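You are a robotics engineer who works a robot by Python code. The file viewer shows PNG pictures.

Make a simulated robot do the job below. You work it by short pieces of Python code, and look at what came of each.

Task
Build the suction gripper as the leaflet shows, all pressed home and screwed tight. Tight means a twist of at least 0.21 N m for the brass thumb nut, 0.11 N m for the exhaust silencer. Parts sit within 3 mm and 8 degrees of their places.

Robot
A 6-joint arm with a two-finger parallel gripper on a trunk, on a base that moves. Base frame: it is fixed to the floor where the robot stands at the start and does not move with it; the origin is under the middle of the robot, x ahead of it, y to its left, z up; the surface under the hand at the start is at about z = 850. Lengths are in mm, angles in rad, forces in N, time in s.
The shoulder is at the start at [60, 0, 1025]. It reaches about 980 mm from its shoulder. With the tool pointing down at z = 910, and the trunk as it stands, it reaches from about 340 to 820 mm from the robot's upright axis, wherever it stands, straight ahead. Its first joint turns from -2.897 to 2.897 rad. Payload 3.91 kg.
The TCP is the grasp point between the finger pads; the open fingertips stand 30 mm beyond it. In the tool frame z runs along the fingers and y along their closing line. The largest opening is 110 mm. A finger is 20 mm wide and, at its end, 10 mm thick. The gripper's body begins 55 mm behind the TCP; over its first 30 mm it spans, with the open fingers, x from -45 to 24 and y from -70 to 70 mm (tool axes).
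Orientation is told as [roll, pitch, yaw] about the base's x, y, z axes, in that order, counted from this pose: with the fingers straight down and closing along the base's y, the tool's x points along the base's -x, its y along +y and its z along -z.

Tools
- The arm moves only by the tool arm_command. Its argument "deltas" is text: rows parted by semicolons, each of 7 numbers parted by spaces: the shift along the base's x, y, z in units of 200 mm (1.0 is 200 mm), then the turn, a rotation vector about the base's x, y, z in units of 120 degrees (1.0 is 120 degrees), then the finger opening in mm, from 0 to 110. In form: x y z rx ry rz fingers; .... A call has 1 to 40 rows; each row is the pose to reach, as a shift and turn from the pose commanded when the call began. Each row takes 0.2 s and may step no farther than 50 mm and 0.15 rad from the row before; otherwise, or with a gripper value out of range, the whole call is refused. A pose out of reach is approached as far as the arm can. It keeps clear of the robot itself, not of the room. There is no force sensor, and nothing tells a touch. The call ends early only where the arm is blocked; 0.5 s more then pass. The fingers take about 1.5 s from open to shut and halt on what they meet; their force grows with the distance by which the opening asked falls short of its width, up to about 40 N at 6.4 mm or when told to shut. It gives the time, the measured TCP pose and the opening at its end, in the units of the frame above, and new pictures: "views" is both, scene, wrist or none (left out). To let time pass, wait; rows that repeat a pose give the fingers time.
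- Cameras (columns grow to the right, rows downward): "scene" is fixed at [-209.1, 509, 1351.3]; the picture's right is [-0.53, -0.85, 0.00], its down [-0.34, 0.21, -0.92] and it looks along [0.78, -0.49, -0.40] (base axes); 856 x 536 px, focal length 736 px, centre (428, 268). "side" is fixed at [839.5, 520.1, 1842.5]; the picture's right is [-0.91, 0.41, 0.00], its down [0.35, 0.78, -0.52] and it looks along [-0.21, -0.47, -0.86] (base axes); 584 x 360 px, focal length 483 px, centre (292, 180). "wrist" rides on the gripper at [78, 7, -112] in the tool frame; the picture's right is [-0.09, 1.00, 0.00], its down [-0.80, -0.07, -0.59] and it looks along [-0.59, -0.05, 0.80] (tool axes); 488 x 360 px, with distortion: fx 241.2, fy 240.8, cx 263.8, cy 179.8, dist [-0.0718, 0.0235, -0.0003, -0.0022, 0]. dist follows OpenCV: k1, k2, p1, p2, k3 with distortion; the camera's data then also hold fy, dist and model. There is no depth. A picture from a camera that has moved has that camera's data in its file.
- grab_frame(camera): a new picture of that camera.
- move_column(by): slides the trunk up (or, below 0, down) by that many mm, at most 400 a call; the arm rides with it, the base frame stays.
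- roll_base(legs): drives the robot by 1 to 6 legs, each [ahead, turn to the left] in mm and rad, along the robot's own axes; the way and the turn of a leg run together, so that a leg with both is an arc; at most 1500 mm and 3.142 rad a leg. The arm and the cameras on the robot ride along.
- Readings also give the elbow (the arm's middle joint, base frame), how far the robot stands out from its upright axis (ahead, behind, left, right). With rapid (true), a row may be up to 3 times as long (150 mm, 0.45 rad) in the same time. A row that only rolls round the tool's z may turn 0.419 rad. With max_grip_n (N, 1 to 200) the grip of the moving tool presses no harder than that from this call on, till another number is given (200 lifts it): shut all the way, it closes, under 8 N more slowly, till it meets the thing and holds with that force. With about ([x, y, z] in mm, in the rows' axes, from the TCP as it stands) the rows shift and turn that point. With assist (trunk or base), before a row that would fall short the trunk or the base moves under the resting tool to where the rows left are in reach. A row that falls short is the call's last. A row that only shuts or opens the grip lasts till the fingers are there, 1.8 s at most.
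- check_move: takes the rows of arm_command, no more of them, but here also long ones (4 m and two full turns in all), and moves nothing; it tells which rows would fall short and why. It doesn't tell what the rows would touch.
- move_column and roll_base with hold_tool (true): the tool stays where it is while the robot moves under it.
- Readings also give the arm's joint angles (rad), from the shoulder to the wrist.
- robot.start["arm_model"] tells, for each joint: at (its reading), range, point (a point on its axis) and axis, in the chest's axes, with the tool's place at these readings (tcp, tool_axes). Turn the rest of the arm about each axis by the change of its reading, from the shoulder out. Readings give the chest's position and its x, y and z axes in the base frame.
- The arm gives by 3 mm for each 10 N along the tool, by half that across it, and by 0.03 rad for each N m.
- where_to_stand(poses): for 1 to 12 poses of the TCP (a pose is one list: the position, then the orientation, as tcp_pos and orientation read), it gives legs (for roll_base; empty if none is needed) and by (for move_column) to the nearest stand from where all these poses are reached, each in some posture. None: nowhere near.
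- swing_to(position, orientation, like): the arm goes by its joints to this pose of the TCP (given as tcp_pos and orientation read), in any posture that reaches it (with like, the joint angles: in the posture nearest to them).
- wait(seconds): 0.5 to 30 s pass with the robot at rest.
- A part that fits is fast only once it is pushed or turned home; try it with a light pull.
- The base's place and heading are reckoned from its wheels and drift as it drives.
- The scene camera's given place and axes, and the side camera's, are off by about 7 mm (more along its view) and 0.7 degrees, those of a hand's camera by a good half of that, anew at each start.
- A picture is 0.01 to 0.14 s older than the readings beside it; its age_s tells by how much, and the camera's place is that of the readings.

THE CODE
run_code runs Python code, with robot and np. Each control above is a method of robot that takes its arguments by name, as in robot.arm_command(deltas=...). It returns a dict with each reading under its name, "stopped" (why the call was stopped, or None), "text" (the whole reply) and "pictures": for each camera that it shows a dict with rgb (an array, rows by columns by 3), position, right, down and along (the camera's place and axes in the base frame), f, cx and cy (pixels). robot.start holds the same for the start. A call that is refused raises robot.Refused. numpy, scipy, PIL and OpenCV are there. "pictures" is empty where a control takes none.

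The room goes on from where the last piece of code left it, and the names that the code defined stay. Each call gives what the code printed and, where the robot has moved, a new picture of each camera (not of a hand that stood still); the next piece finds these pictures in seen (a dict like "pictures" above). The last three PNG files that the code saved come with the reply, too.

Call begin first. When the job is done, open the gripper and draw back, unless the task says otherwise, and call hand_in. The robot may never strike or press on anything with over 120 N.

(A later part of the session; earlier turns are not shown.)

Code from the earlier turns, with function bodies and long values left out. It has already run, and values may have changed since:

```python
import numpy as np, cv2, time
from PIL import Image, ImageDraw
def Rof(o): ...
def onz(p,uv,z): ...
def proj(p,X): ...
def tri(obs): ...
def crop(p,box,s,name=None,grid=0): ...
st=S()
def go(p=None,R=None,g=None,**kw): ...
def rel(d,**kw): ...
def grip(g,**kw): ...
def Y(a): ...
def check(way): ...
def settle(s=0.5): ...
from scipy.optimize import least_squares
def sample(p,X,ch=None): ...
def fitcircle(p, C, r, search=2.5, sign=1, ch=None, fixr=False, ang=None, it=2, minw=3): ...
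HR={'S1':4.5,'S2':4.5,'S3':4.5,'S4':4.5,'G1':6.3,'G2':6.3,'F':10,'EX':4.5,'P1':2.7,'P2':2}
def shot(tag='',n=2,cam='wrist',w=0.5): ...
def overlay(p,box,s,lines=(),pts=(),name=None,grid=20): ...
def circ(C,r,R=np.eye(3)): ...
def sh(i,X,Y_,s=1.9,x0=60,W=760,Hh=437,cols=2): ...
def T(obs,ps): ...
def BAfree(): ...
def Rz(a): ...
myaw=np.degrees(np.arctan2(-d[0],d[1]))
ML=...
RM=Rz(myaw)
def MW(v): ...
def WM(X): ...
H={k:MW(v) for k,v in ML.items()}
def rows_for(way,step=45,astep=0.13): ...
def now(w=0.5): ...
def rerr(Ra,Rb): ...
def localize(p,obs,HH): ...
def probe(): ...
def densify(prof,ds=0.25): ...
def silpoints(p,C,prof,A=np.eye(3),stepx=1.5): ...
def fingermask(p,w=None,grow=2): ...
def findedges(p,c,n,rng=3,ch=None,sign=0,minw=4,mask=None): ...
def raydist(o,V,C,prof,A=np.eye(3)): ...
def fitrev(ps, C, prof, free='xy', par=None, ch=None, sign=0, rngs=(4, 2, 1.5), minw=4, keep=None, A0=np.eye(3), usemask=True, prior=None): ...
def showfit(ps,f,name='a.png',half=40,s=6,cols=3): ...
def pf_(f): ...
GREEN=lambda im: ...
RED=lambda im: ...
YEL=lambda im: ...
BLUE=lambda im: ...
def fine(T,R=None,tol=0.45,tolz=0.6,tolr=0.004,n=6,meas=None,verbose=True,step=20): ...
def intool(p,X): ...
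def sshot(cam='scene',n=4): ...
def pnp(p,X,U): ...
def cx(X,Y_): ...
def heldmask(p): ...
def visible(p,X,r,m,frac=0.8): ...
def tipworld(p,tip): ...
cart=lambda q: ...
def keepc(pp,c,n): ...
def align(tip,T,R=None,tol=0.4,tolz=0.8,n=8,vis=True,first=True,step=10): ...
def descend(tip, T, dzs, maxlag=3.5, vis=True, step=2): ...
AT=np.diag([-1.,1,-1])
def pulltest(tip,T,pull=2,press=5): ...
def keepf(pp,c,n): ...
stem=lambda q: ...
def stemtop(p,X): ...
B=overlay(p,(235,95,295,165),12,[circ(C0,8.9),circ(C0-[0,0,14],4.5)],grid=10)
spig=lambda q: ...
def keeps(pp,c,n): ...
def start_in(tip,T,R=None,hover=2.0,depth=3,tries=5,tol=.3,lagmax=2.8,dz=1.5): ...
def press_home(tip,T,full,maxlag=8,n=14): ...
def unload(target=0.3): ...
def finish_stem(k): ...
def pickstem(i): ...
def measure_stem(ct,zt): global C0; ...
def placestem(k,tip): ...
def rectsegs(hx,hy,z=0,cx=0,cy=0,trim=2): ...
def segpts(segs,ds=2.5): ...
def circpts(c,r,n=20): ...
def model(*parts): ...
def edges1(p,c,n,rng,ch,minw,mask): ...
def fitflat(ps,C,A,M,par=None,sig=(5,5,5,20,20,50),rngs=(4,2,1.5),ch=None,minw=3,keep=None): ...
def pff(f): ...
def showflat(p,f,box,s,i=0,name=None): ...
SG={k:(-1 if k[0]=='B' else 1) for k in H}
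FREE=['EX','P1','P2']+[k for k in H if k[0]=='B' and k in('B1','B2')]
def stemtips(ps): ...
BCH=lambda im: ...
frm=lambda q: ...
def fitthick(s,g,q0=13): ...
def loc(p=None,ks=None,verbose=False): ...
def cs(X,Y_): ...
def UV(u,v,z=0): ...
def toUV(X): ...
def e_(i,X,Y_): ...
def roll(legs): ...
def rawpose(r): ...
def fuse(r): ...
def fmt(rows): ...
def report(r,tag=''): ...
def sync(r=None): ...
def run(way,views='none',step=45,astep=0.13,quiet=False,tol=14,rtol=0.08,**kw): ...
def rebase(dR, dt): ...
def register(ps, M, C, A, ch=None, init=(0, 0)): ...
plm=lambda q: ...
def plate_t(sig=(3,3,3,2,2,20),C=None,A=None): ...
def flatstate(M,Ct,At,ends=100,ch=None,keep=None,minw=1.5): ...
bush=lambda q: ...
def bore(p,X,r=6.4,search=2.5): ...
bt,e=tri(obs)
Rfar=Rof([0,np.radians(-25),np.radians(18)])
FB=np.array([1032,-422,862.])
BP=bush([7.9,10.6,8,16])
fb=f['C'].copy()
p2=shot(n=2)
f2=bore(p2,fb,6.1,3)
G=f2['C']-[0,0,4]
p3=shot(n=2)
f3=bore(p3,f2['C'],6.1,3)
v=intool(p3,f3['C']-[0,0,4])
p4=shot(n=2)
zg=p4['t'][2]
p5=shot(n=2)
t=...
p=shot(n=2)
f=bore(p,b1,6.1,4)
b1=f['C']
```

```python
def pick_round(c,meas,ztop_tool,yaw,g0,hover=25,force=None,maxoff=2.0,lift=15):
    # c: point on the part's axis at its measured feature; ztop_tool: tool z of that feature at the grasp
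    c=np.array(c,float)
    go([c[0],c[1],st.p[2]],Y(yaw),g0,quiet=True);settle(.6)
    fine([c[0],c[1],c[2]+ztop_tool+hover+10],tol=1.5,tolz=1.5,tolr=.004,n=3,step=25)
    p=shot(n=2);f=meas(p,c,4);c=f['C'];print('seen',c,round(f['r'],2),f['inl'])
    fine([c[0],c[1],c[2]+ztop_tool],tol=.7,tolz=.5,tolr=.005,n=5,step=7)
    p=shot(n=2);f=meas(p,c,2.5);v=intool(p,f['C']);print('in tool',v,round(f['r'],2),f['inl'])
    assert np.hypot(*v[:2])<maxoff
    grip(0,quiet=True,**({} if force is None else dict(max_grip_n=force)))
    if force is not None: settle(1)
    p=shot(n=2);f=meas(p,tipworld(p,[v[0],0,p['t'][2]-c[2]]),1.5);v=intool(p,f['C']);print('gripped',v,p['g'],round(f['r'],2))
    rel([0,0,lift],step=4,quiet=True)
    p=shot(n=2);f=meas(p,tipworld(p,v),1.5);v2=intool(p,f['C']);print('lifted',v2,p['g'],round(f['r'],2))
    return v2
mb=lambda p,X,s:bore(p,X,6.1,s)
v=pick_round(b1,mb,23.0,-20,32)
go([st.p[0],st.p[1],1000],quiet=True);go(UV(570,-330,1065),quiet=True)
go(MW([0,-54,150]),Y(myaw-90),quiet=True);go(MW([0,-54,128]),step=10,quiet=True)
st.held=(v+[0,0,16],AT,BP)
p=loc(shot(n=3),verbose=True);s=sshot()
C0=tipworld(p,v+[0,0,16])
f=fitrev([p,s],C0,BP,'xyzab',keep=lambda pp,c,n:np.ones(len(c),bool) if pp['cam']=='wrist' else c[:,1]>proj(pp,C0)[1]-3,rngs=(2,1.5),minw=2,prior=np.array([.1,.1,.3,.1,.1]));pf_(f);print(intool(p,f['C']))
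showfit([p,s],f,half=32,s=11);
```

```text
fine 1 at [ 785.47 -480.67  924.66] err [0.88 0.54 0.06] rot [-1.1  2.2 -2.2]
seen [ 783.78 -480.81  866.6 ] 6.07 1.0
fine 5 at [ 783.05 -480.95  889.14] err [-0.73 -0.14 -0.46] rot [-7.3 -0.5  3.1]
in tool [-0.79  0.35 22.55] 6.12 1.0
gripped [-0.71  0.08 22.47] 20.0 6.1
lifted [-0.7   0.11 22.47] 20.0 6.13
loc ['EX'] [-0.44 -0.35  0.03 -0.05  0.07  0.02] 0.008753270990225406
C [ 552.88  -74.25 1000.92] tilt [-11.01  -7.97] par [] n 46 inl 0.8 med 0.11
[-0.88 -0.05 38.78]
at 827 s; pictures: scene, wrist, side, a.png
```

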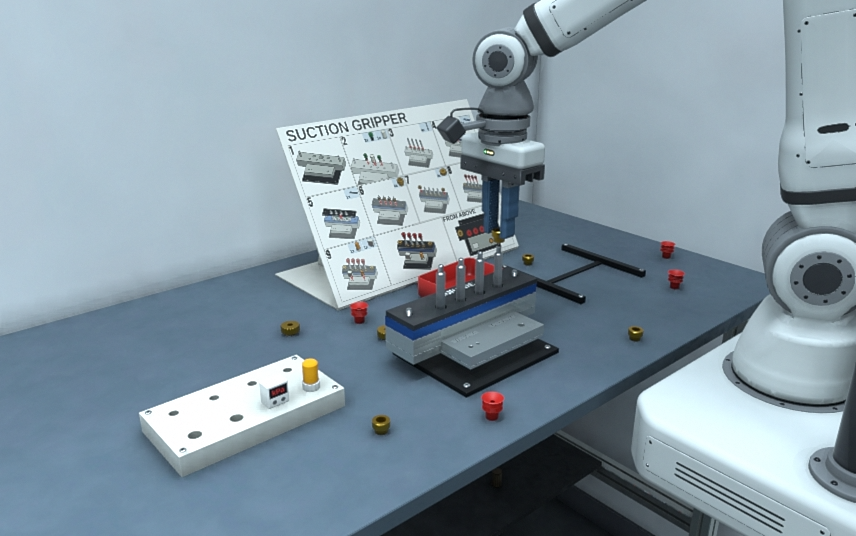

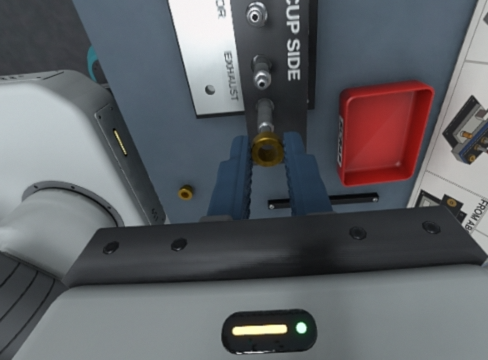

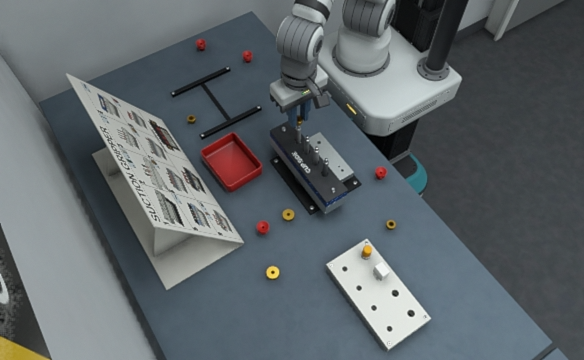

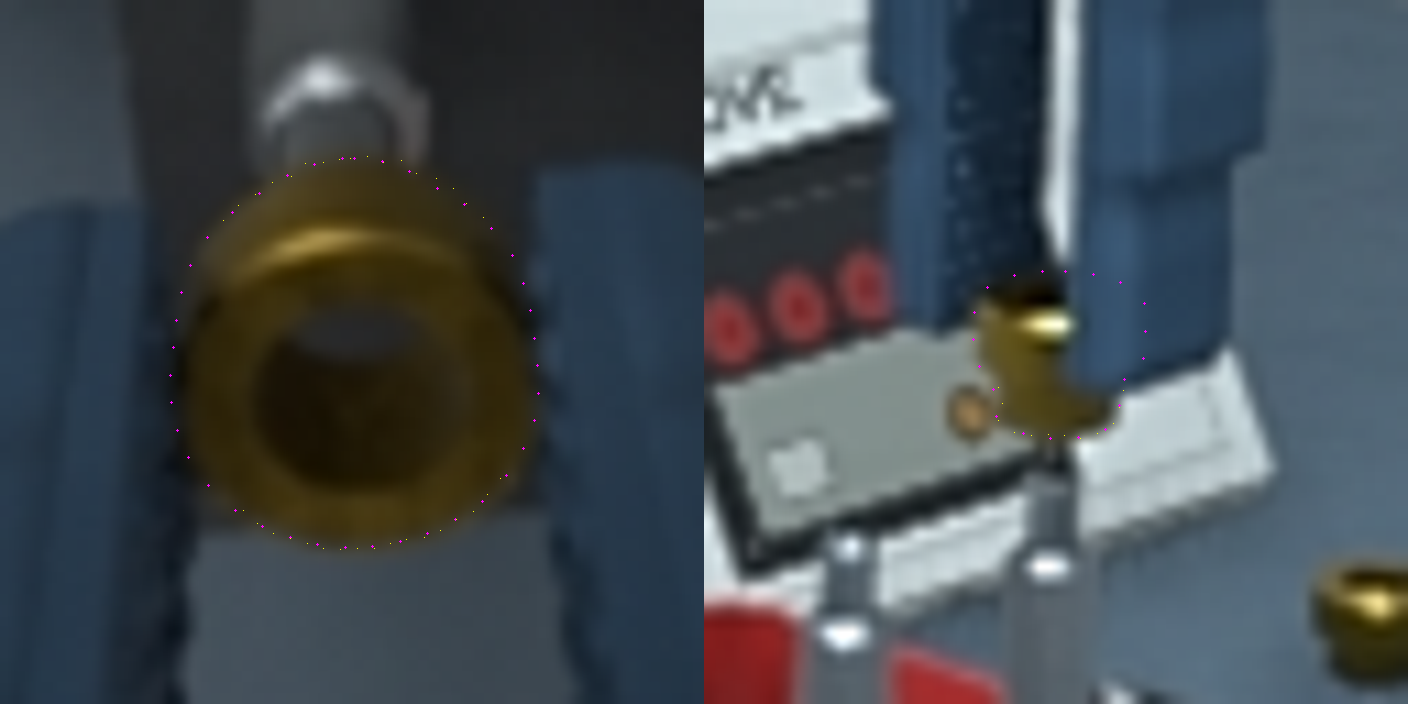

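```python
def loc(p=None,ks=None,verbose=False):
    p=shot(n=1) if p is None else p
    m=heldmask(p);obs={}
    for k in (ks or FREE):
        if not visible(p,H[k],HR[k]+.5,m): continue
        f=fitcircle(p,H[k],HR[k],search=1.8 if HR[k]>3 else 1.4,minw=2 if SG[k]>0 else 6,sign=SG[k])
        if f and f['inl']>0.7 and abs(f['r']-HR[k])<0.45: obs[k]=f['uv']
    if obs: localize(p,obs,H)
    p['obs']=obs
    if verbose: print('loc',list(obs),p.get('dv'),p.get('rms'))
    st.pic=p
    return p
def slide(tip,T,zs,lag0=0,maxlag=3,k=.5,step=3):
    # go down through heights zs (tip above T), steering on the way; False if it lags
    for z in zs:
        e=tipworld(st.pic,tip)-T;lag=st.pic['t'][2]-st.p[2]-lag0
        c=-k*e*(np.hypot(*e[:2])>.3);c[2]=z-(e[2]-lag)
        rel(c,quiet=True,step=step,tol=25);p=loc();e=tipworld(p,tip)-T;lag=p['t'][2]-st.p[2]-lag0
        print('  tip',RM.T@e,'lag %.1f'%lag,len(p['obs']),'side',(RM.T@(p['t']-st.p))[:2].round(1))
        if lag>maxlag: return False
    return True
tip=np.array([-.8,0,38.6]);Tb=H['S4']+RM@[-.2,.1,0]
align(tip,Tb+[0,0,85],Y(myaw-90),tol=.6,step=4)
lag0=st.pic['t'][2]-st.p[2]
ok=slide(tip,Tb,[79,74,72,70,68,66,62,54,42,30,25,23,21.5,20,18.5],lag0)
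print(ok)
crop(st.pic,(215,80,325,215),7,'a.png');
```

```text
align 2 tip err [-0.3   0.16  0.07] rot [-2.6  2.4 -3.2]
  tip [-1.13 -0.99 77.72] lag -1.3 1 side [-1.2 -0.8]
  tip [-0.24 -0.98 73.87] lag -0.1 1 side [-0.8 -1.3]
  tip [-0.17 -0.88 72.24] lag 0.2 1 side [-0.9 -1.7]
  tip [-0.01  0.83 71.64] lag 1.6 1 side [-0.9 -0.4]
  tip [-0.64 -0.03 68.61] lag 0.6 1 side [-1.4 -0.9]
  tip [ 0.97  0.17 67.  ] lag 1.0 1 side [-0.2 -0.7]
  tip [ 0.44  0.28 62.36] lag 0.4 1 side [-0.3 -0.5]
  tip [-0.3  -0.96 54.22] lag 0.2 1 side [-0.7 -1.6]
  tip [ 0.19 -0.4  42.72] lag 0.7 1 side [-0.4 -1.5]
  tip [ 0.1   0.74 30.32] lag 0.3 1 side [-0.4 -0.6]
  tip [ 0.19  0.7  25.67] lag 0.7 1 side [-0.3 -0.3]
  tip [ 0.34  0.75 23.52] lag 0.5 1 side [-0.   0.2]
  tip [ 0.49  1.11 23.06] lag 1.6 1 side [0.3 0.9]
  tip [-0.35 -0.27 21.37] lag 1.4 1 side [-0.3  0. ]
  tip [ 0.43 -0.45 19.75] lag 1.2 1 side [ 0.3 -0.3]
True
at 850 s; pictures: scene, wrist, side, a.png
```

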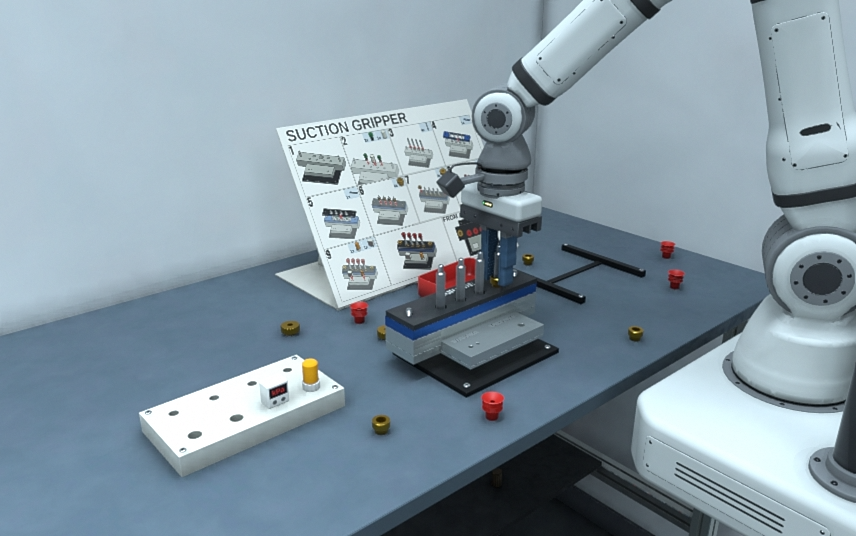

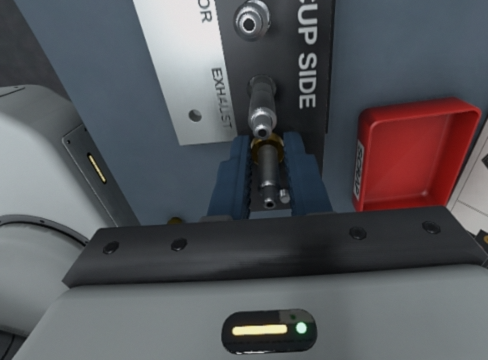

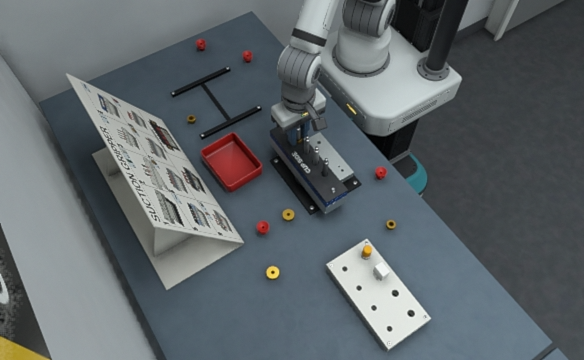

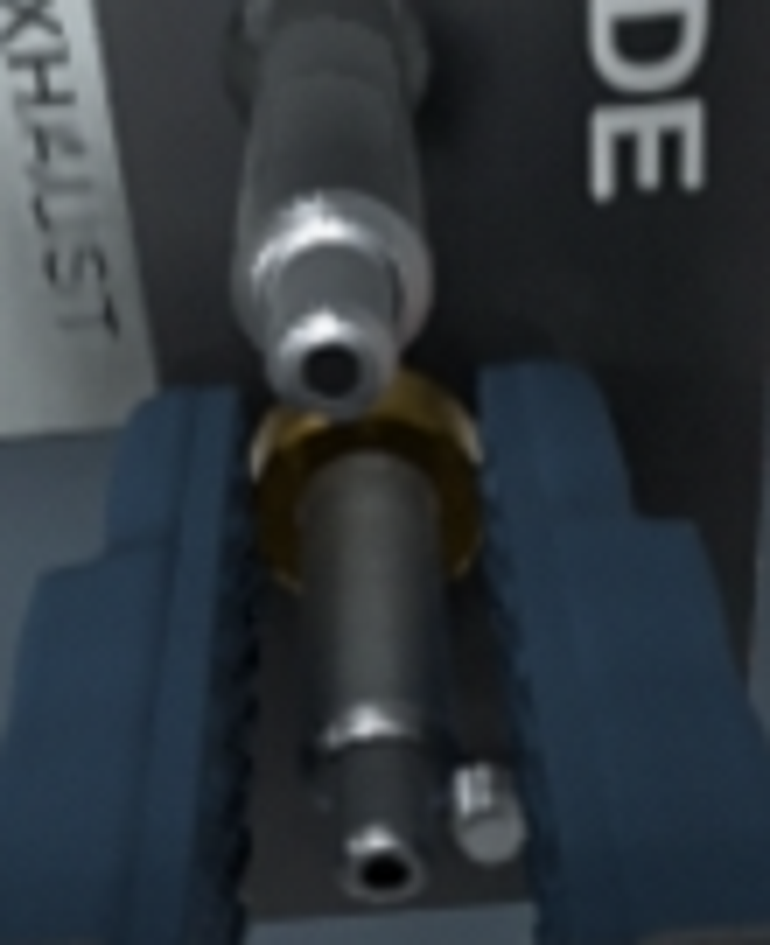

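```python
descend(tip,Tb,[2,2,2,2,2,2,2,2],maxlag=7.5)
s=sshot();u=proj(s,Tb+[0,0,26]);A=np.array(crop(s,(u[0]-25,u[1]-25,u[0]+25,u[1]+25),14))
pulltest(tip,Tb,pull=1.5,press=6)
Image.fromarray(A).save('a.png')
```

```text
tip rel [-0.25 -0.05 16.68] lag 0.3 read z 967.1 g 20.0 rot [-3.  2. -4.]
  tip rel [ 0.01 -0.17 15.32] lag 0.9 read z 965.8 g 20.0 rot [-3.  1. -4.]
  tip rel [ 0.11  0.01 15.64] lag 3.2 read z 966.1 g 20.0 rot [-2.  1. -2.]
  tip rel [ 0.13 -0.11 15.79] lag 5.4 read z 966.2 g 20.0 rot [-2. -1. -5.]
  tip rel [ 0.08 -0.18 15.37] lag 6.9 read z 965.8 g 20.0 rot [-3. -1. -4.]
  tip rel [ 0.27 -0.06 15.73] lag 9.3 read z 966.2 g 20.0 rot [ 1. -4. -5.]
  tip rel [ 0.14  0.02 17.31] lag 0.1 read z 967.7 g 20.0 rot [-4.  2. -3.]
  tip rel [-0.02 -0.16 15.52] lag 5.8 read z 965.9 g 20.0 rot [ 2. -2. -6.]
  tip rel [-0.09 -0.17 15.52] lag 0.3 read z 965.9 g 20.0 rot [ 3. -2. -6.]
at 861 s; pictures: scene, wrist, side, a.png
```

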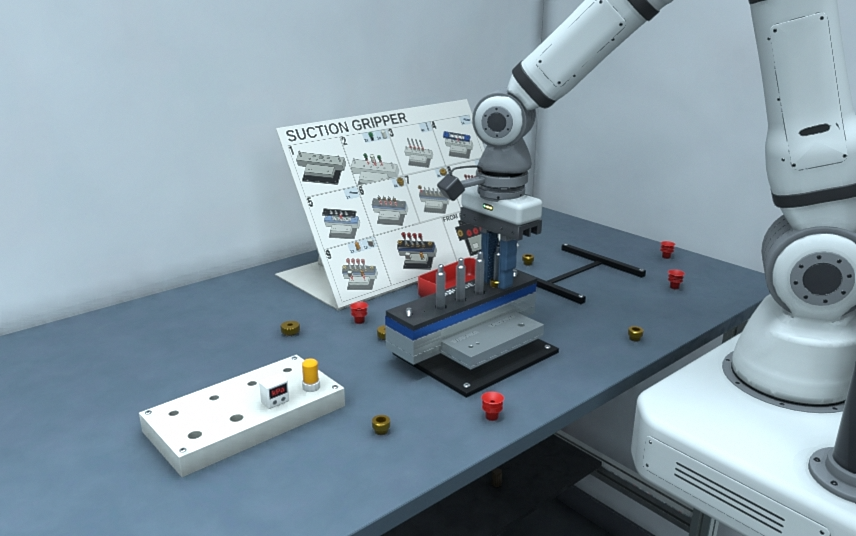

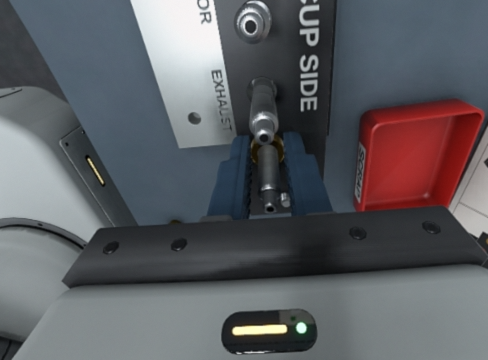

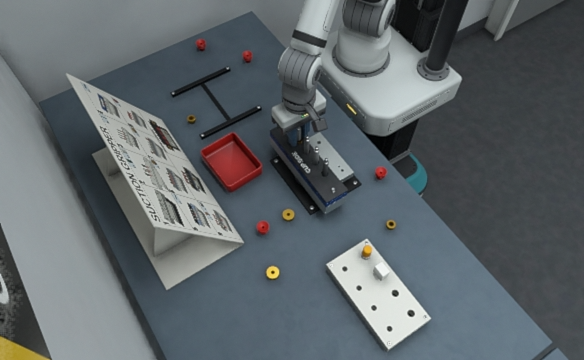

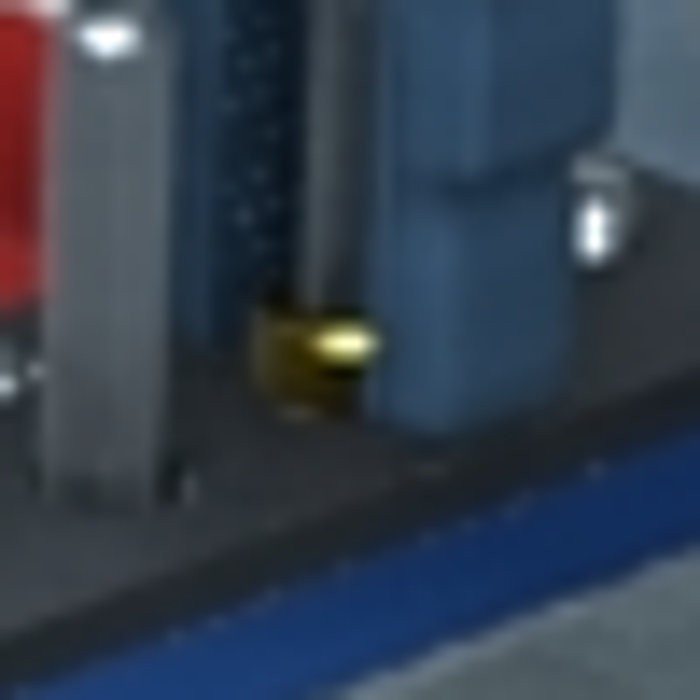

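```python
C5=tipworld(p5,intool(p4,f3['C']-[0,0,16]))
f=fitrev([p5],C5,bush,'xyzab',[7.9,10.6,7,16],rngs=(2,1.5,1.5),minw=1.5,usemask=True,prior=np.array([.05,.05,1,.05,.05,.02,.02,.02,3]));pf_(f)
q=dict(p5);q['rgb']=np.clip(p5['rgb']*2.5,0,255).astype(np.uint8)
I1=showfit([q],f,None,half=28,s=13)
I2=np.array(overlay(q,(239,118,295,174),13,[circ(f['C']+f['A']@[0,0,z],r,f['A']) for r,z in[(10.6,16),(10.6,6.3),(7.9,0)]]+[(circ(f['C']+f['A']@[0,0,8],10.6,f['A']),1)],grid=0))
Image.fromarray(np.hstack([I1,I2])).save('a.png')
s=sshot(n=10)
for X in([434.4,180,850.6],[442.4,-245,850.6]):
    f2=fitrev([s],X,bush,'xy',[7.9,10.6,7,16],rngs=(2.5,1.5,1.5));pf_(f2)
```

```text
C [1002.97 -429.44  930.28] tilt [ -3.75 -11.53] par [ 7.69 11.07  8.89 16.  ] n 40 inl 1.0 med 0.05
C [434.77 179.73 850.6 ] tilt [0. 0.] par [ 7.79 10.38  8.17 16.68] n 40 inl 0.9 med 0.09
C [ 441.45 -243.67  850.6 ] tilt [0. 0.] par [ 7.91 10.48  8.23 14.19] n 30 inl 0.57 med 0.17
at 861 s; pictures: a.png
```

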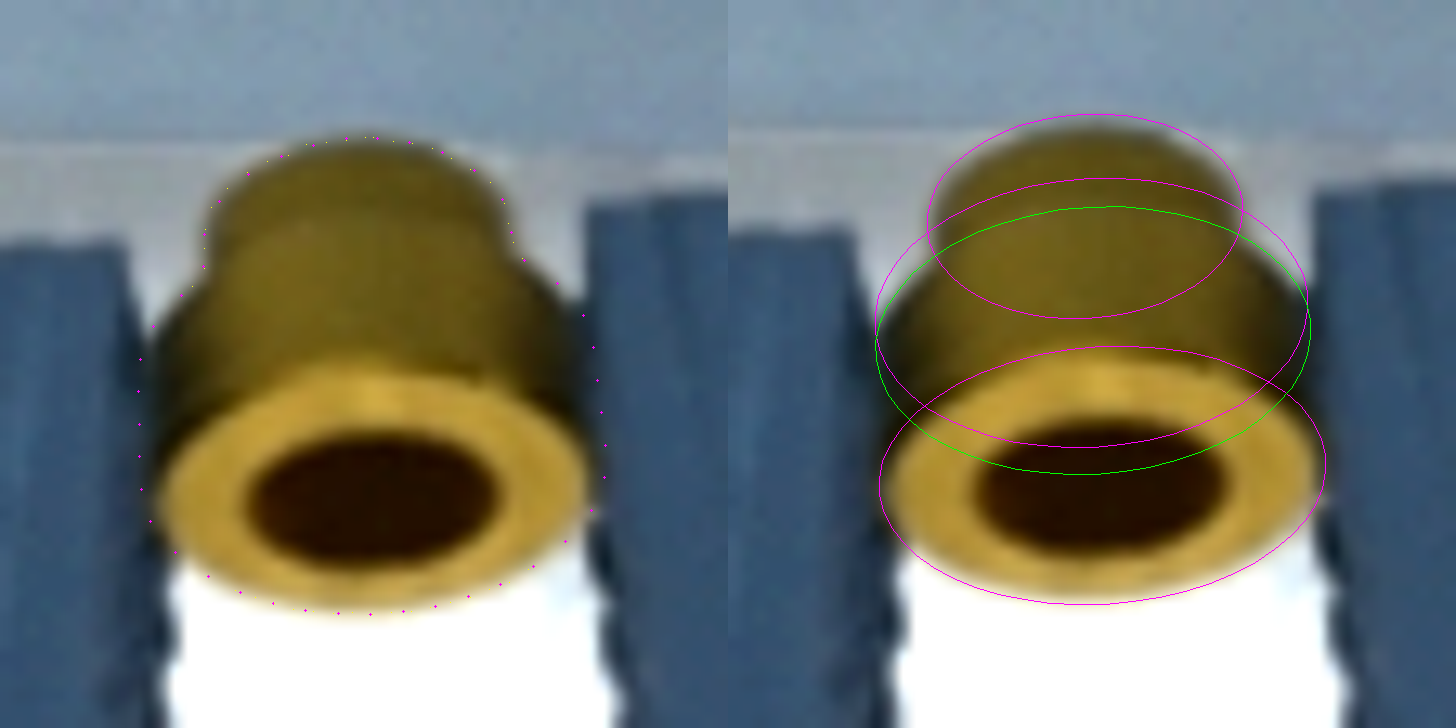

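```python
grip(28,quiet=True);st.held=None
rel([0,0,72],step=12,quiet=True)
go(MW([-50,-54,135]),Y(myaw),50,quiet=True)
Rs=Rof([0,np.radians(-38),np.radians(myaw)])
go(MW([-62,-54,78]),Rs,step=15)
p=loc(shot(n=4),verbose=True);s=sshot(n=10)
u=proj(p,Tb+[0,0,26]);q=dict(p);q['rgb']=np.clip(p['rgb']*1.8,0,255).astype(np.uint8)
A=overlay(q,(u[0]-30,u[1]-30,u[0]+30,u[1]+30),12,[circ(Tb+[0,0,21.8],10.6),(circ(Tb+[0,0,30],10.6),1)],grid=0)
B=crop(q,(u[0]-30,u[1]-30,u[0]+30,u[1]+30),12)
Image.fromarray(np.hstack([np.array(A),np.array(B)])).save('a.png')
u=proj(s,Tb+[0,0,26]);q=dict(s);q['rgb']=np.clip(s['rgb']*1.8,0,255).astype(np.uint8)
A=overlay(q,(u[0]-15,u[1]-15,u[0]+15,u[1]+15),20,[circ(Tb+[0,0,21.8],10.6),(circ(Tb+[0,0,30],10.6),1)],grid=0);B=crop(q,(u[0]-15,u[1]-15,u[0]+15,u[1]+15),20)
Image.fromarray(np.hstack([np.array(A),np.array(B)])).save('b.png')
```

```text
EXTRA ['out of reach, approached as far as the arm can: row 6 (row 6: joint 3 at its end (1 is at the shoulder); short by 8.0 mm and 0.087 rad)']
!! t 867.4 tcp [492.9 -83.9 997.9] yaw 9.0 g 50.0 err [ 1.9 -0.4  8.1] rerr [-21.  81.  -3.] 
t: 867.4
tcp_pos: [491.0, -91.1, 998.7]
orientation: [-0.01, -0.58, 0.147]
grip_width: 50.0
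joint angles: [-0.853, -0.127, 0.0, 2.56, -0.986, 0.524, 1.682]
elbow: [232.9, -331.9, 1427.0]
out of reach, approached as far as the arm can: row 6 (row 6: joint 3 at its end (1 is at the shoulder); short by 8.0 mm and 0.087 rad)
joints allow a turn about the tool's z of: [1.222, -4.712]
trunk travel left (down, up): [-450.0, 160.0]
robot x, y, heading: [177.4, -329.4, 0.145]
stands out: [366.0, 260.0, 263.0, 263.0]
chest position: [181.1, -328.8, 1024.7]
chest axes: [[0.9896, 0.1436, 0.0001], [-0.1436, 0.9896, 0.0001], [-0.0001, -0.0001, 1.0]]
Traceback (most recent call last):
  File "code88", line 6, in <module>
    go(MW([-62,-54,78]),Rs,step=15)
    ~~^^^^^^^^^^^^^^^^^^^^^^^^^^^^^
RuntimeError: stopped: None
at 867 s; pictures: scene, wrist, side
```

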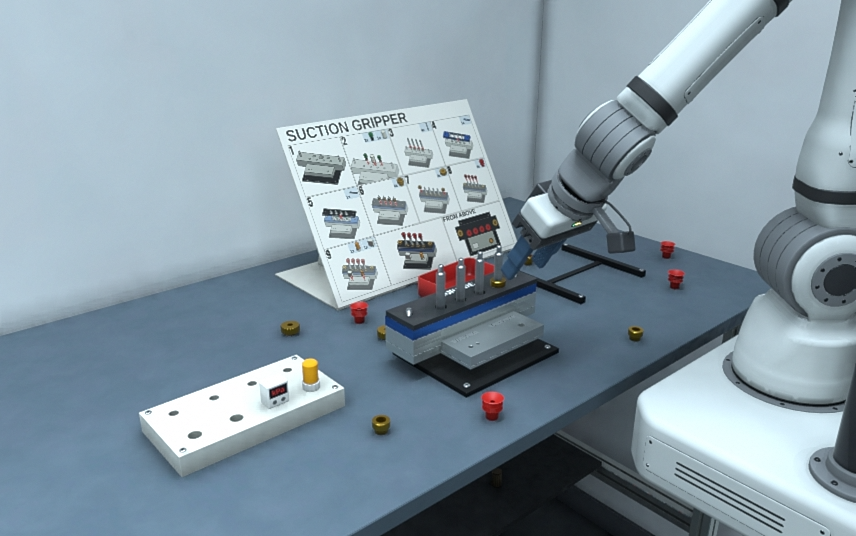

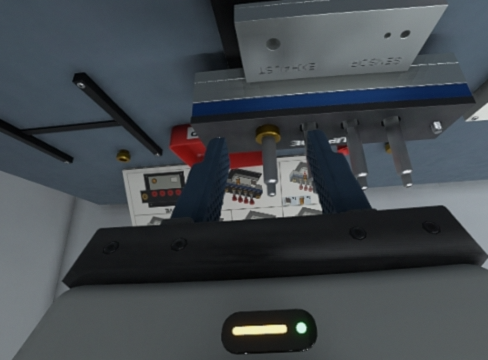

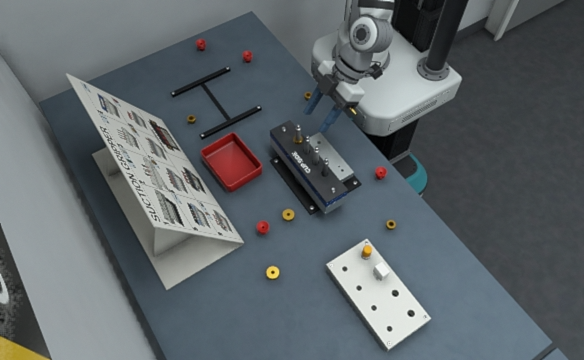

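```python
def lookseat(X,lines,p=None,h=30,gain=1.8):
    p=loc(shot(n=4),verbose=True) if p is None else p;s=sshot(n=10)
    rows=[]
    for cam,hh in((p,h),(s,h//2)):
        u=np.round(proj(cam,X));q=dict(cam);q['rgb']=np.clip(cam['rgb']*gain,0,255).astype(np.uint8);box=(u[0]-hh,u[1]-hh*2//3,u[0]+hh,u[1]+hh*2//3)
        rows.append(np.hstack([np.array(overlay(q,box,360/hh,lines,grid=0)),np.array(crop(q,box,360/hh))]))
    Image.fromarray(np.vstack(rows)).save('a.png');return p,s
p,s=lookseat(Tb+[0,0,26],[circ(Tb+[0,0,21.8],10.6),(circ(Tb+[0,0,30],10.6),1)])
```

```text
loc ['EX', 'P1', 'P2'] [-0.21  0.03  0.55  1.03  0.12 -0.85] 0.44709900611119646
at 868 s; pictures: scene, wrist, side, a.png
```

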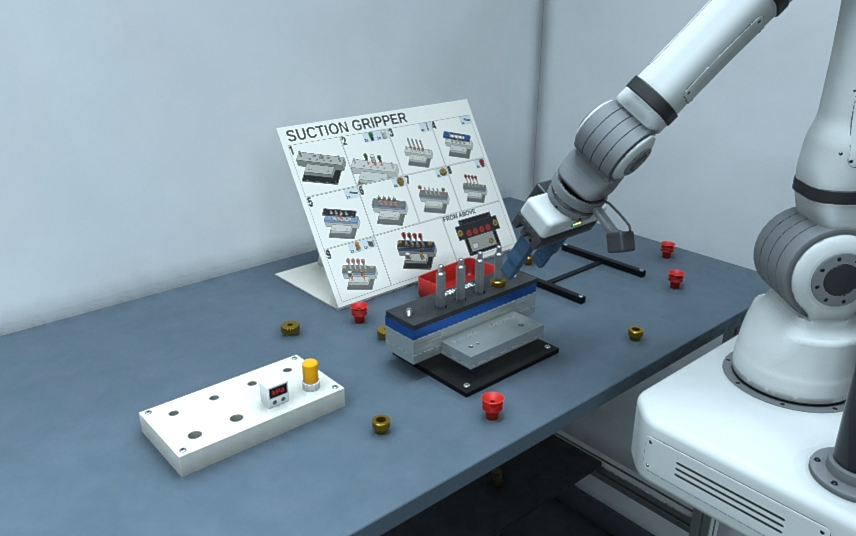

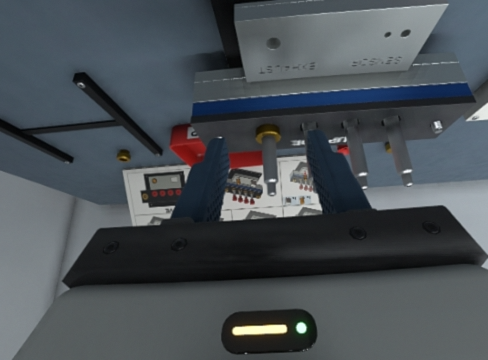

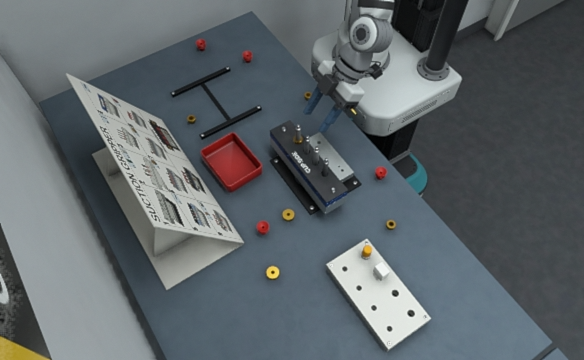

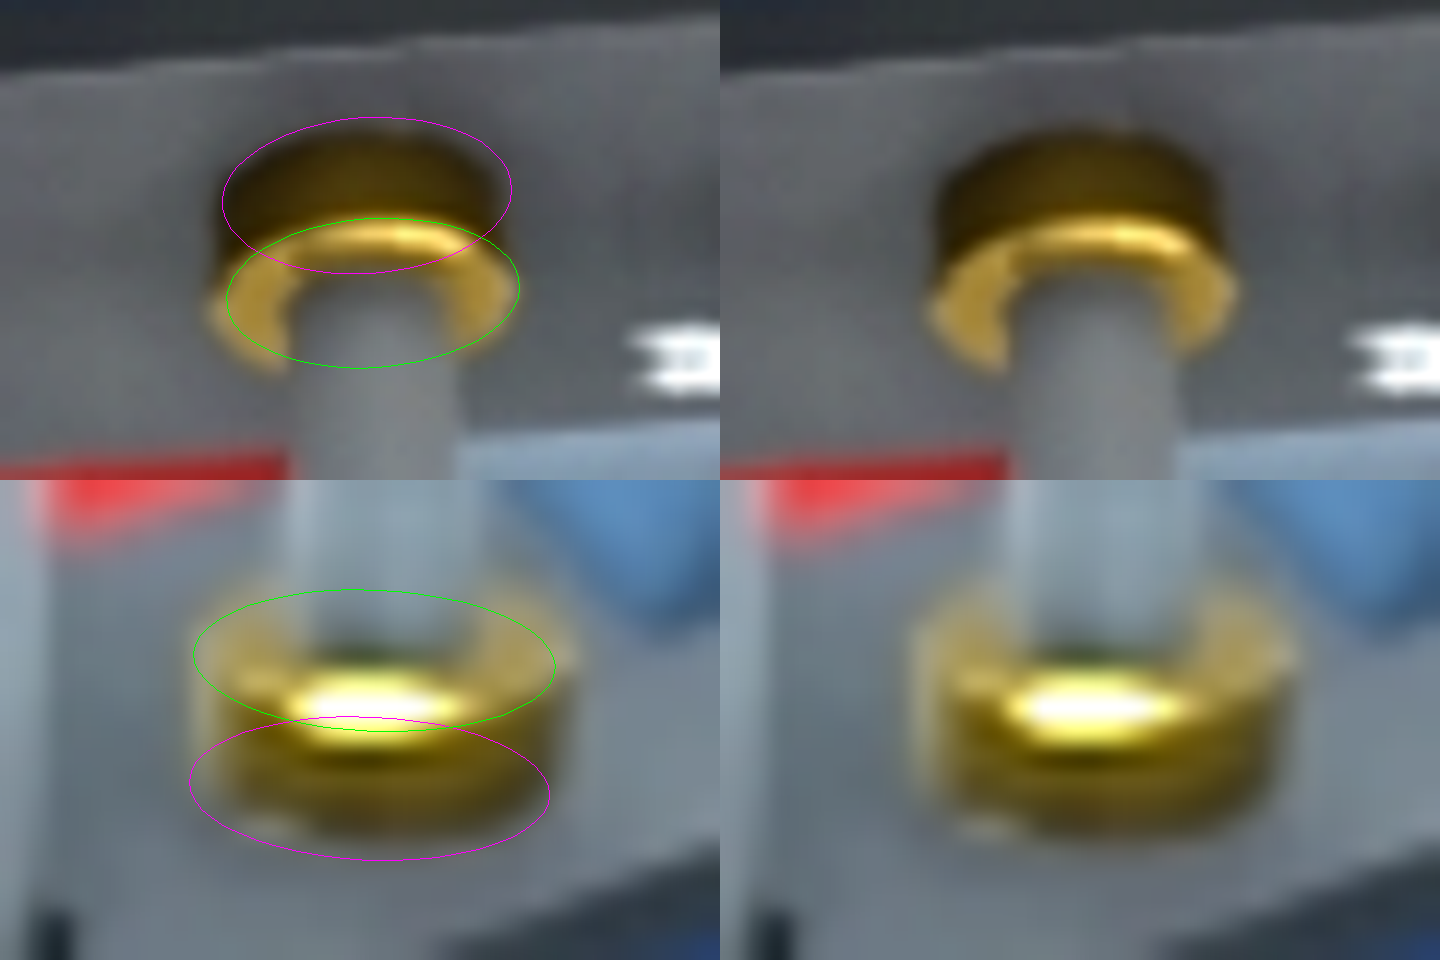

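```python
go(MW([-50,-54,135]),Y(myaw),step=15,quiet=True)
go(MW([0,-54,135]),Y(myaw-90),16,quiet=True)
ftip=np.array([0,0,30.])
align(ftip,Tb+[0,0,90],Y(myaw-90),tol=.6,step=10)
slide(ftip,Tb,[75,55,40,34],st.pic['t'][2]-st.p[2],step=8)
grip(14.5,quiet=True)
descend(ftip,Tb,[2,2,2,3,3,3,2],maxlag=13)
```

```text
align 1 tip err [-0.37  0.46  0.09] rot [ 1.4 -1.9 -4.8]
  tip [-0.28  0.44 74.23] lag -0.8 1 side [-0.5  0.7]
  tip [-0.11  0.89 54.34] lag -0.7 1 side [-0.4  1.3]
  tip [ 0.21 -0.32 39.09] lag -0.9 1 side [-0.2  0.5]
  tip [ 0.18 -0.36 31.93] lag -2.1 1 side [-0.1  0.4]
  tip rel [ 0.79  0.18 30.97] lag -0.9 read z 972.8 g 14.1 rot [ 2. -2. -4.]
  tip rel [ 0.74  0.05 30.54] lag 0.6 read z 972.3 g 14.1 rot [ 2. -2. -4.]
  tip rel [ 0.71 -0.   30.56] lag 2.7 read z 972.3 g 14.1 rot [ 3. -3. -5.]
  tip rel [ 0.69  0.02 30.59] lag 5.7 read z 972.3 g 14.1 rot [ 4. -5. -5.]
  tip rel [ 0.74  0.22 30.71] lag 8.8 read z 972.5 g 14.1 rot [ 4. -6. -4.]
  tip rel [ 0.8   0.12 30.81] lag 11.9 read z 972.6 g 14.1 rot [ 8. -7. -5.]
  tip rel [ 0.8   0.25 30.78] lag 13.9 read z 972.6 g 14.1 rot [ 6. -6. -4.]
at 888 s; pictures: scene, wrist, side
```

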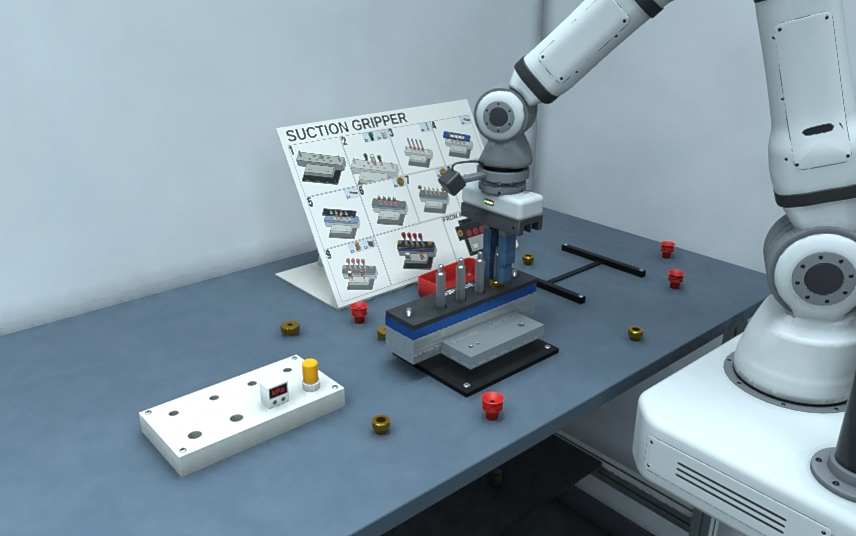

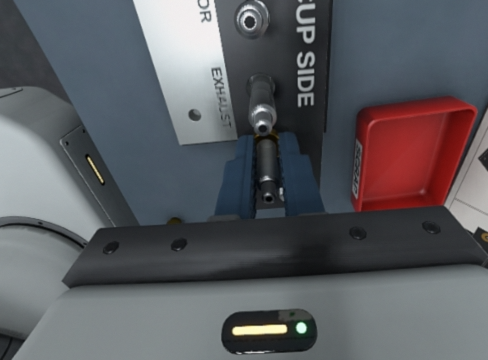

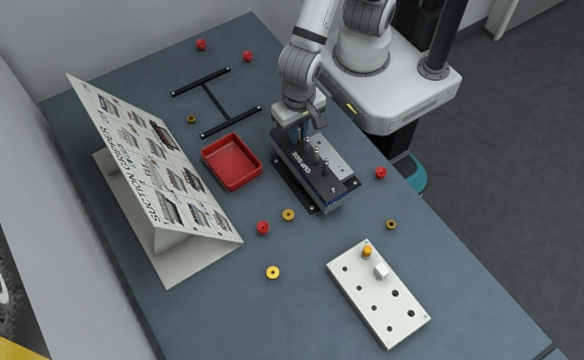

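```python
rel([0,0,16],step=4,quiet=True,tol=25);grip(20,quiet=True);rel([0,0,75],step=15,quiet=True)
def place_bush(k,v):
    y=ML[k][1]
    go([st.p[0],st.p[1],1065],quiet=True)
    go(MW([0,y,153]),Y(myaw-90),quiet=True);go(MW([0,y,130]),step=10,quiet=True)
    st.held=(v+[0,0,16],AT,BP);tip=v*[1,0,1]+[0,0,16.1];Tb=H[k]+RM@[-.2,.1,0]
    align(tip,Tb+[0,0,85],Y(myaw-90),tol=.6,step=4)
    lag0=st.pic['t'][2]-st.p[2]
    ok=slide(tip,Tb,[79,74,72,70,68,66,62,54,42,30,25,23,21.5,20,18.5],lag0);assert ok
    descend(tip,Tb,[2,2,2,2,2,2,2,2],maxlag=7+lag0)
    z=(tipworld(st.pic,tip)-Tb)[2];print('end z',z);assert z<16.3
    unload(lag0+.5);grip(28,quiet=True);st.held=None
    rel([0,0,75],step=12,quiet=True);rel([0,0,25],quiet=True)
go(MW([0,-54,155]),quiet=True);go([720,-300,1030],Y(5),32,quiet=True)
v=pick_round(bt,mb,23.0,5,32)
go([730,-298,1000],quiet=True)
place_bush('S3',v)
```

```text
fine 3 at [ 751.83 -297.54  924.54] err [-1.11  0.4  -0.15] rot [-0.7  5.3  1.9]
seen [ 753.58 -297.39  866.69] 6.11 1.0
fine 5 at [ 752.78 -298.27  888.93] err [-0.79 -0.87 -0.77] rot [-0.3 -3.2  6.2]
in tool [-0.7   0.18 22.57] 6.12 1.0
gripped [-0.63  0.09 22.46] 20.3 6.13
lifted [-0.53  0.13 22.46] 20.3 6.14
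align 4 tip err [-0.28 -0.02 -0.33] rot [-2.7 -2.8 -3.3]
  tip [-0.79 -0.63 79.12] lag 0.1 3 side [-0.9 -0.5]
  tip [-0.13 -0.09 74.23] lag 0.2 3 side [-0.6 -0.3]
  tip [ 0.11  0.05 72.62] lag 0.6 3 side [-0.4 -0.2]
  tip [ 0.26  0.18 70.54] lag 0.5 3 side [-0.2 -0. ]
  tip [-0.11 -0.21 68.48] lag 0.5 3 side [-0.5 -0.3]
  tip [-0.05 -0.13 66.36] lag 0.4 3 side [-0.4 -0.3]
  tip [-0.44 -0.64 63.34] lag 1.3 3 side [-0.8 -0.8]
  tip [ 0.04 -0.01 53.76] lag -0.2 3 side [-0.5 -0.4]
  tip [-0.94 -0.08 41.87] lag -0.1 3 side [-1.5 -0.5]
  tip [ 0.61  0.44 30.54] lag 0.5 3 side [-0.4  0. ]
  tip [ 0.49  0.2  25.48] lag 0.5 3 side [-0.3 -0. ]
  tip [ 0.51  0.21 23.91] lag 0.9 3 side [-0.   0.1]
  tip [-0.23  0.84 22.39] lag 0.9 3 side [-0.5  0.8]
  tip [-0.03 -0.43 20.54] lag 0.5 3 side [-0.4 -0.1]
  tip [-0.24  0.15 17.93] lag -0.6 3 side [-0.6  0.3]
  tip rel [-0.49  0.53 16.02] lag -0.8 read z 966.4 g 20.3 rot [-3. -3. -2.]
  tip rel [-0.41  0.34 15.15] lag 0.3 read z 965.6 g 20.3 rot [-4. -2. -1.]
  tip rel [-0.39  0.29 15.32] lag 2.5 read z 965.9 g 20.3 rot [-3. -2. -2.]
  tip rel [-0.36  0.32 15.56] lag 4.7 read z 966.3 g 20.3 rot [-4. -3. -2.]
  tip rel [-0.35  0.29 15.38] lag 6.6 read z 966.0 g 20.3 rot [-1. -4. -3.]
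  tip rel [-0.34  0.36 15.3 ] lag 8.5 read z 965.9 g 20.3 rot [-1. -7. -2.]
end z 15.304363267505664
at 952 s; pictures: scene, wrist, side
```

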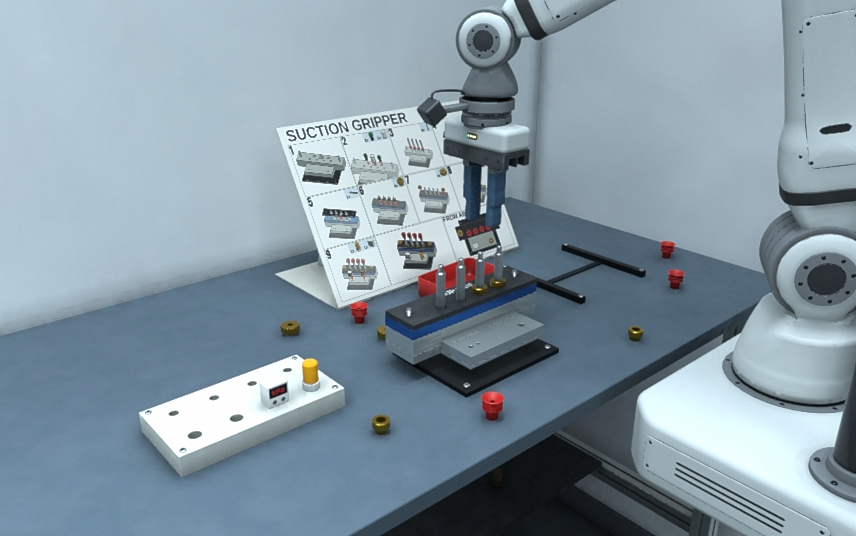

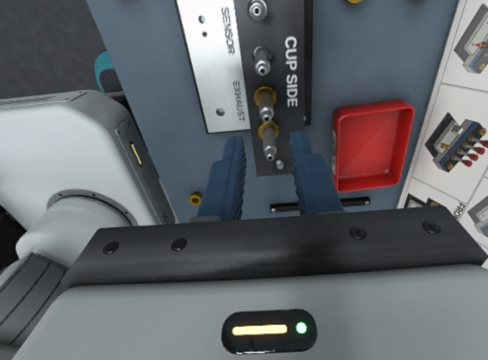

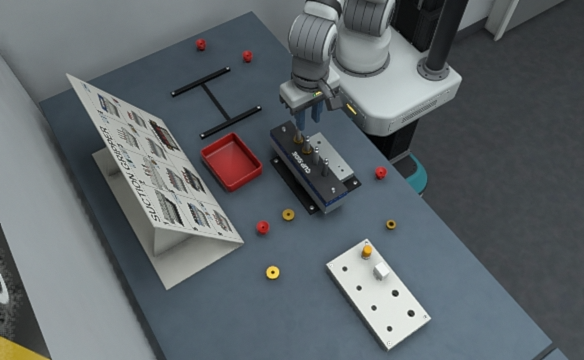

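```python
b3=np.array([441.6,-244,867.])
check([([442,-244,1000],Y(-81),32),([442,-244,889],Y(-81),32)])
print(robot.where_to_stand(poses=[[440,-251,890,0,0,-1.4],[440,-251,950,0,0,-1.4],[542,-10,966,0,0,-1.42],[542,-10,1065,0,0,-1.42]])['text'])
```

```text
would fall short: row 1, 2 (row 1: joint 3 at its end (1 is at the shoulder); short by 27.0 mm and 0.0 rad; the last pose is in reach with the trunk moved by -150.0 mm; with assist the robot looks for a place from which the rows are in reach)
legs: [[-75.0, 0.0]]
by: 0.0
at 952 s; pictures: scene, wrist, side
```

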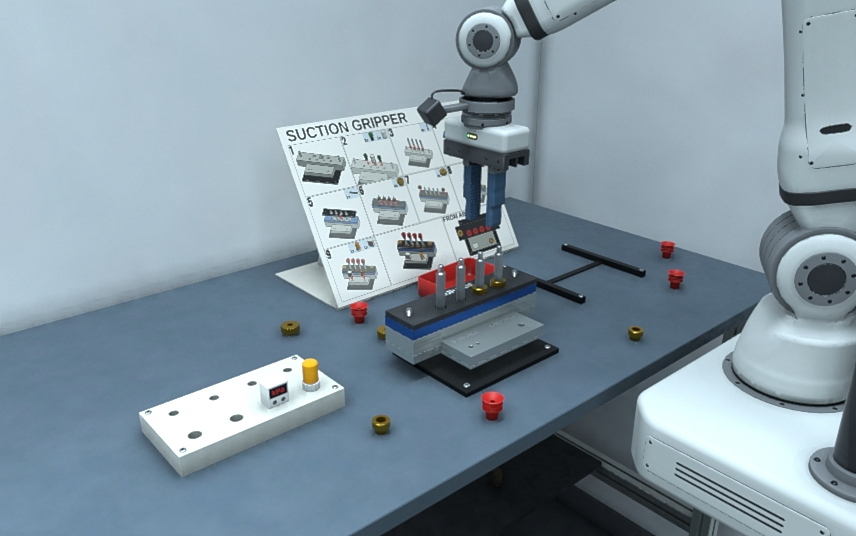

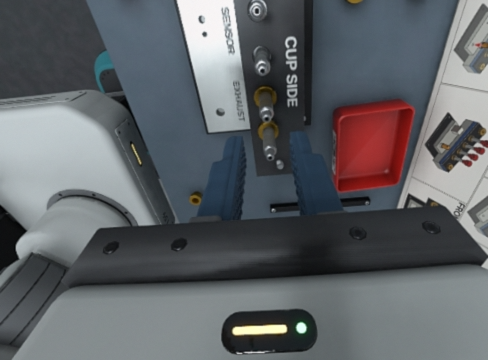

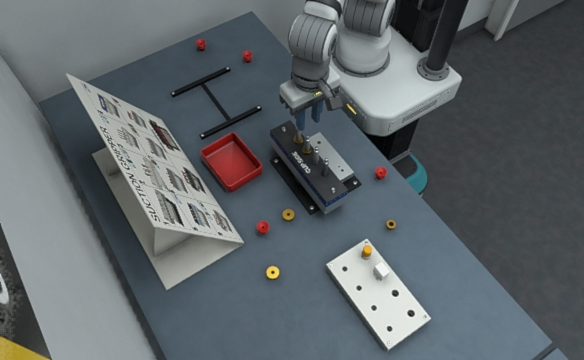

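```python
go(MW([-10,-20,165]),Y(myaw),70,quiet=True)
r=roll([[-85,0]]);settle();sync()
def coarse2(p,ks,rng=8,stp=.75):
    th=np.linspace(0,2*np.pi,16,endpoint=False);D=np.c_[np.cos(th),np.sin(th),0*th]
    g=np.arange(-rng,rng+.01,stp);O=np.array([(x,y,0) for x in g for y in g]);sc_=np.zeros(len(O))
    for k in ks:
        I1,_=sample(p,H[k]+O[:,None,:]+D*(HR[k]+0.9));I0,_=sample(p,H[k]+O[:,None,:]+D*(HR[k]-0.9))
        sc_+=SG[k]*np.clip(np.log((I1+5)/(I0+5)),-.4,.4).mean(1)
    return O[sc_.argmax()]
def register2(views,rng=8):
    ps=[];OB=[]
    for v,ya in views:
        go(MW(v),Y(myaw+ya),quiet=True);p=shot();m=fingermask(p)
        ks=[k for k in FREE if visible(p,H[k],HR[k]+3,m,1)];o=coarse2(p,ks,rng);ob={}
        for k in ks:
            f=fitcircle(p,H[k]+o,HR[k],search=1.6,minw=2 if SG[k]>0 else 6,sign=SG[k])
            if f and f['inl']>.7 and abs(f['r']-HR[k])<.45: ob[k]=f['uv']
        print(o,list(ob));ps.append(p);OB.append(ob)
    c=MW([-50,0,0])
    def f(x):
        Q=Rz(x[3]);return np.concatenate([(proj(p,np.array([Q@(H[k]-c)+c+x[:3] for k in ob]))-np.array(list(ob.values()))).ravel() for p,ob in zip(ps,OB) if ob]+[[x[2]*.5]])
    o=least_squares(f,np.zeros(4),loss='soft_l1',f_scale=.4);x=o.x;print('offset',x,'rms',np.sqrt(np.mean(o.fun**2)))
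    dR=Rz(-x[3]);rebase(dR,c-dR@(c+x[:3]));return ps
RV=[([-40,0,140],0),([-55,45,135],0),([-55,-45,135],0),([-40,-20,160],70),([-40,20,160],-70),([-40,0,200],0)]
ps=register2(RV)
```

```text
t: 957.1
tcp_pos: [532.3, -48.8, 1076.7]
orientation: [-0.001, -0.002, 0.142]
grip_width: 69.7
joint angles: [-0.497, 0.216, 0.0, 1.799, 0.0, 1.124, 0.501]
elbow: [251.6, -260.0, 1408.8]
trunk travel left (down, up): [-450.0, 160.0]
robot x, y, heading: [95.2, -340.6, 0.144]
stands out: [531.0, 260.0, 282.0, 263.0]
chest position: [93.2, -341.8, 1024.1]
chest axes: [[0.9896, 0.1438, -0.0004], [-0.1438, 0.9896, -0.0001], [0.0004, 0.0002, 1.0]]
[-2.  -0.5  0. ] ['EX', 'P1', 'P2', 'B1', 'B2']
[-2.  -0.5  0. ] ['EX', 'P1', 'P2', 'B1', 'B2']
[-2.  -0.5  0. ] ['EX', 'P1', 'P2', 'B1', 'B2']
[-2.   -1.25  0.  ] ['EX', 'P1', 'P2', 'B2']
[-2.  -0.5  0. ] ['EX', 'P1', 'P2', 'B1']
[-1.25 -0.5   0.  ] ['EX', 'P1', 'P2', 'B1', 'B2']
offset [-1.94 -0.44 -0.28  0.1 ] rms 0.26299388021208325
at 972 s; pictures: scene, wrist, side
```

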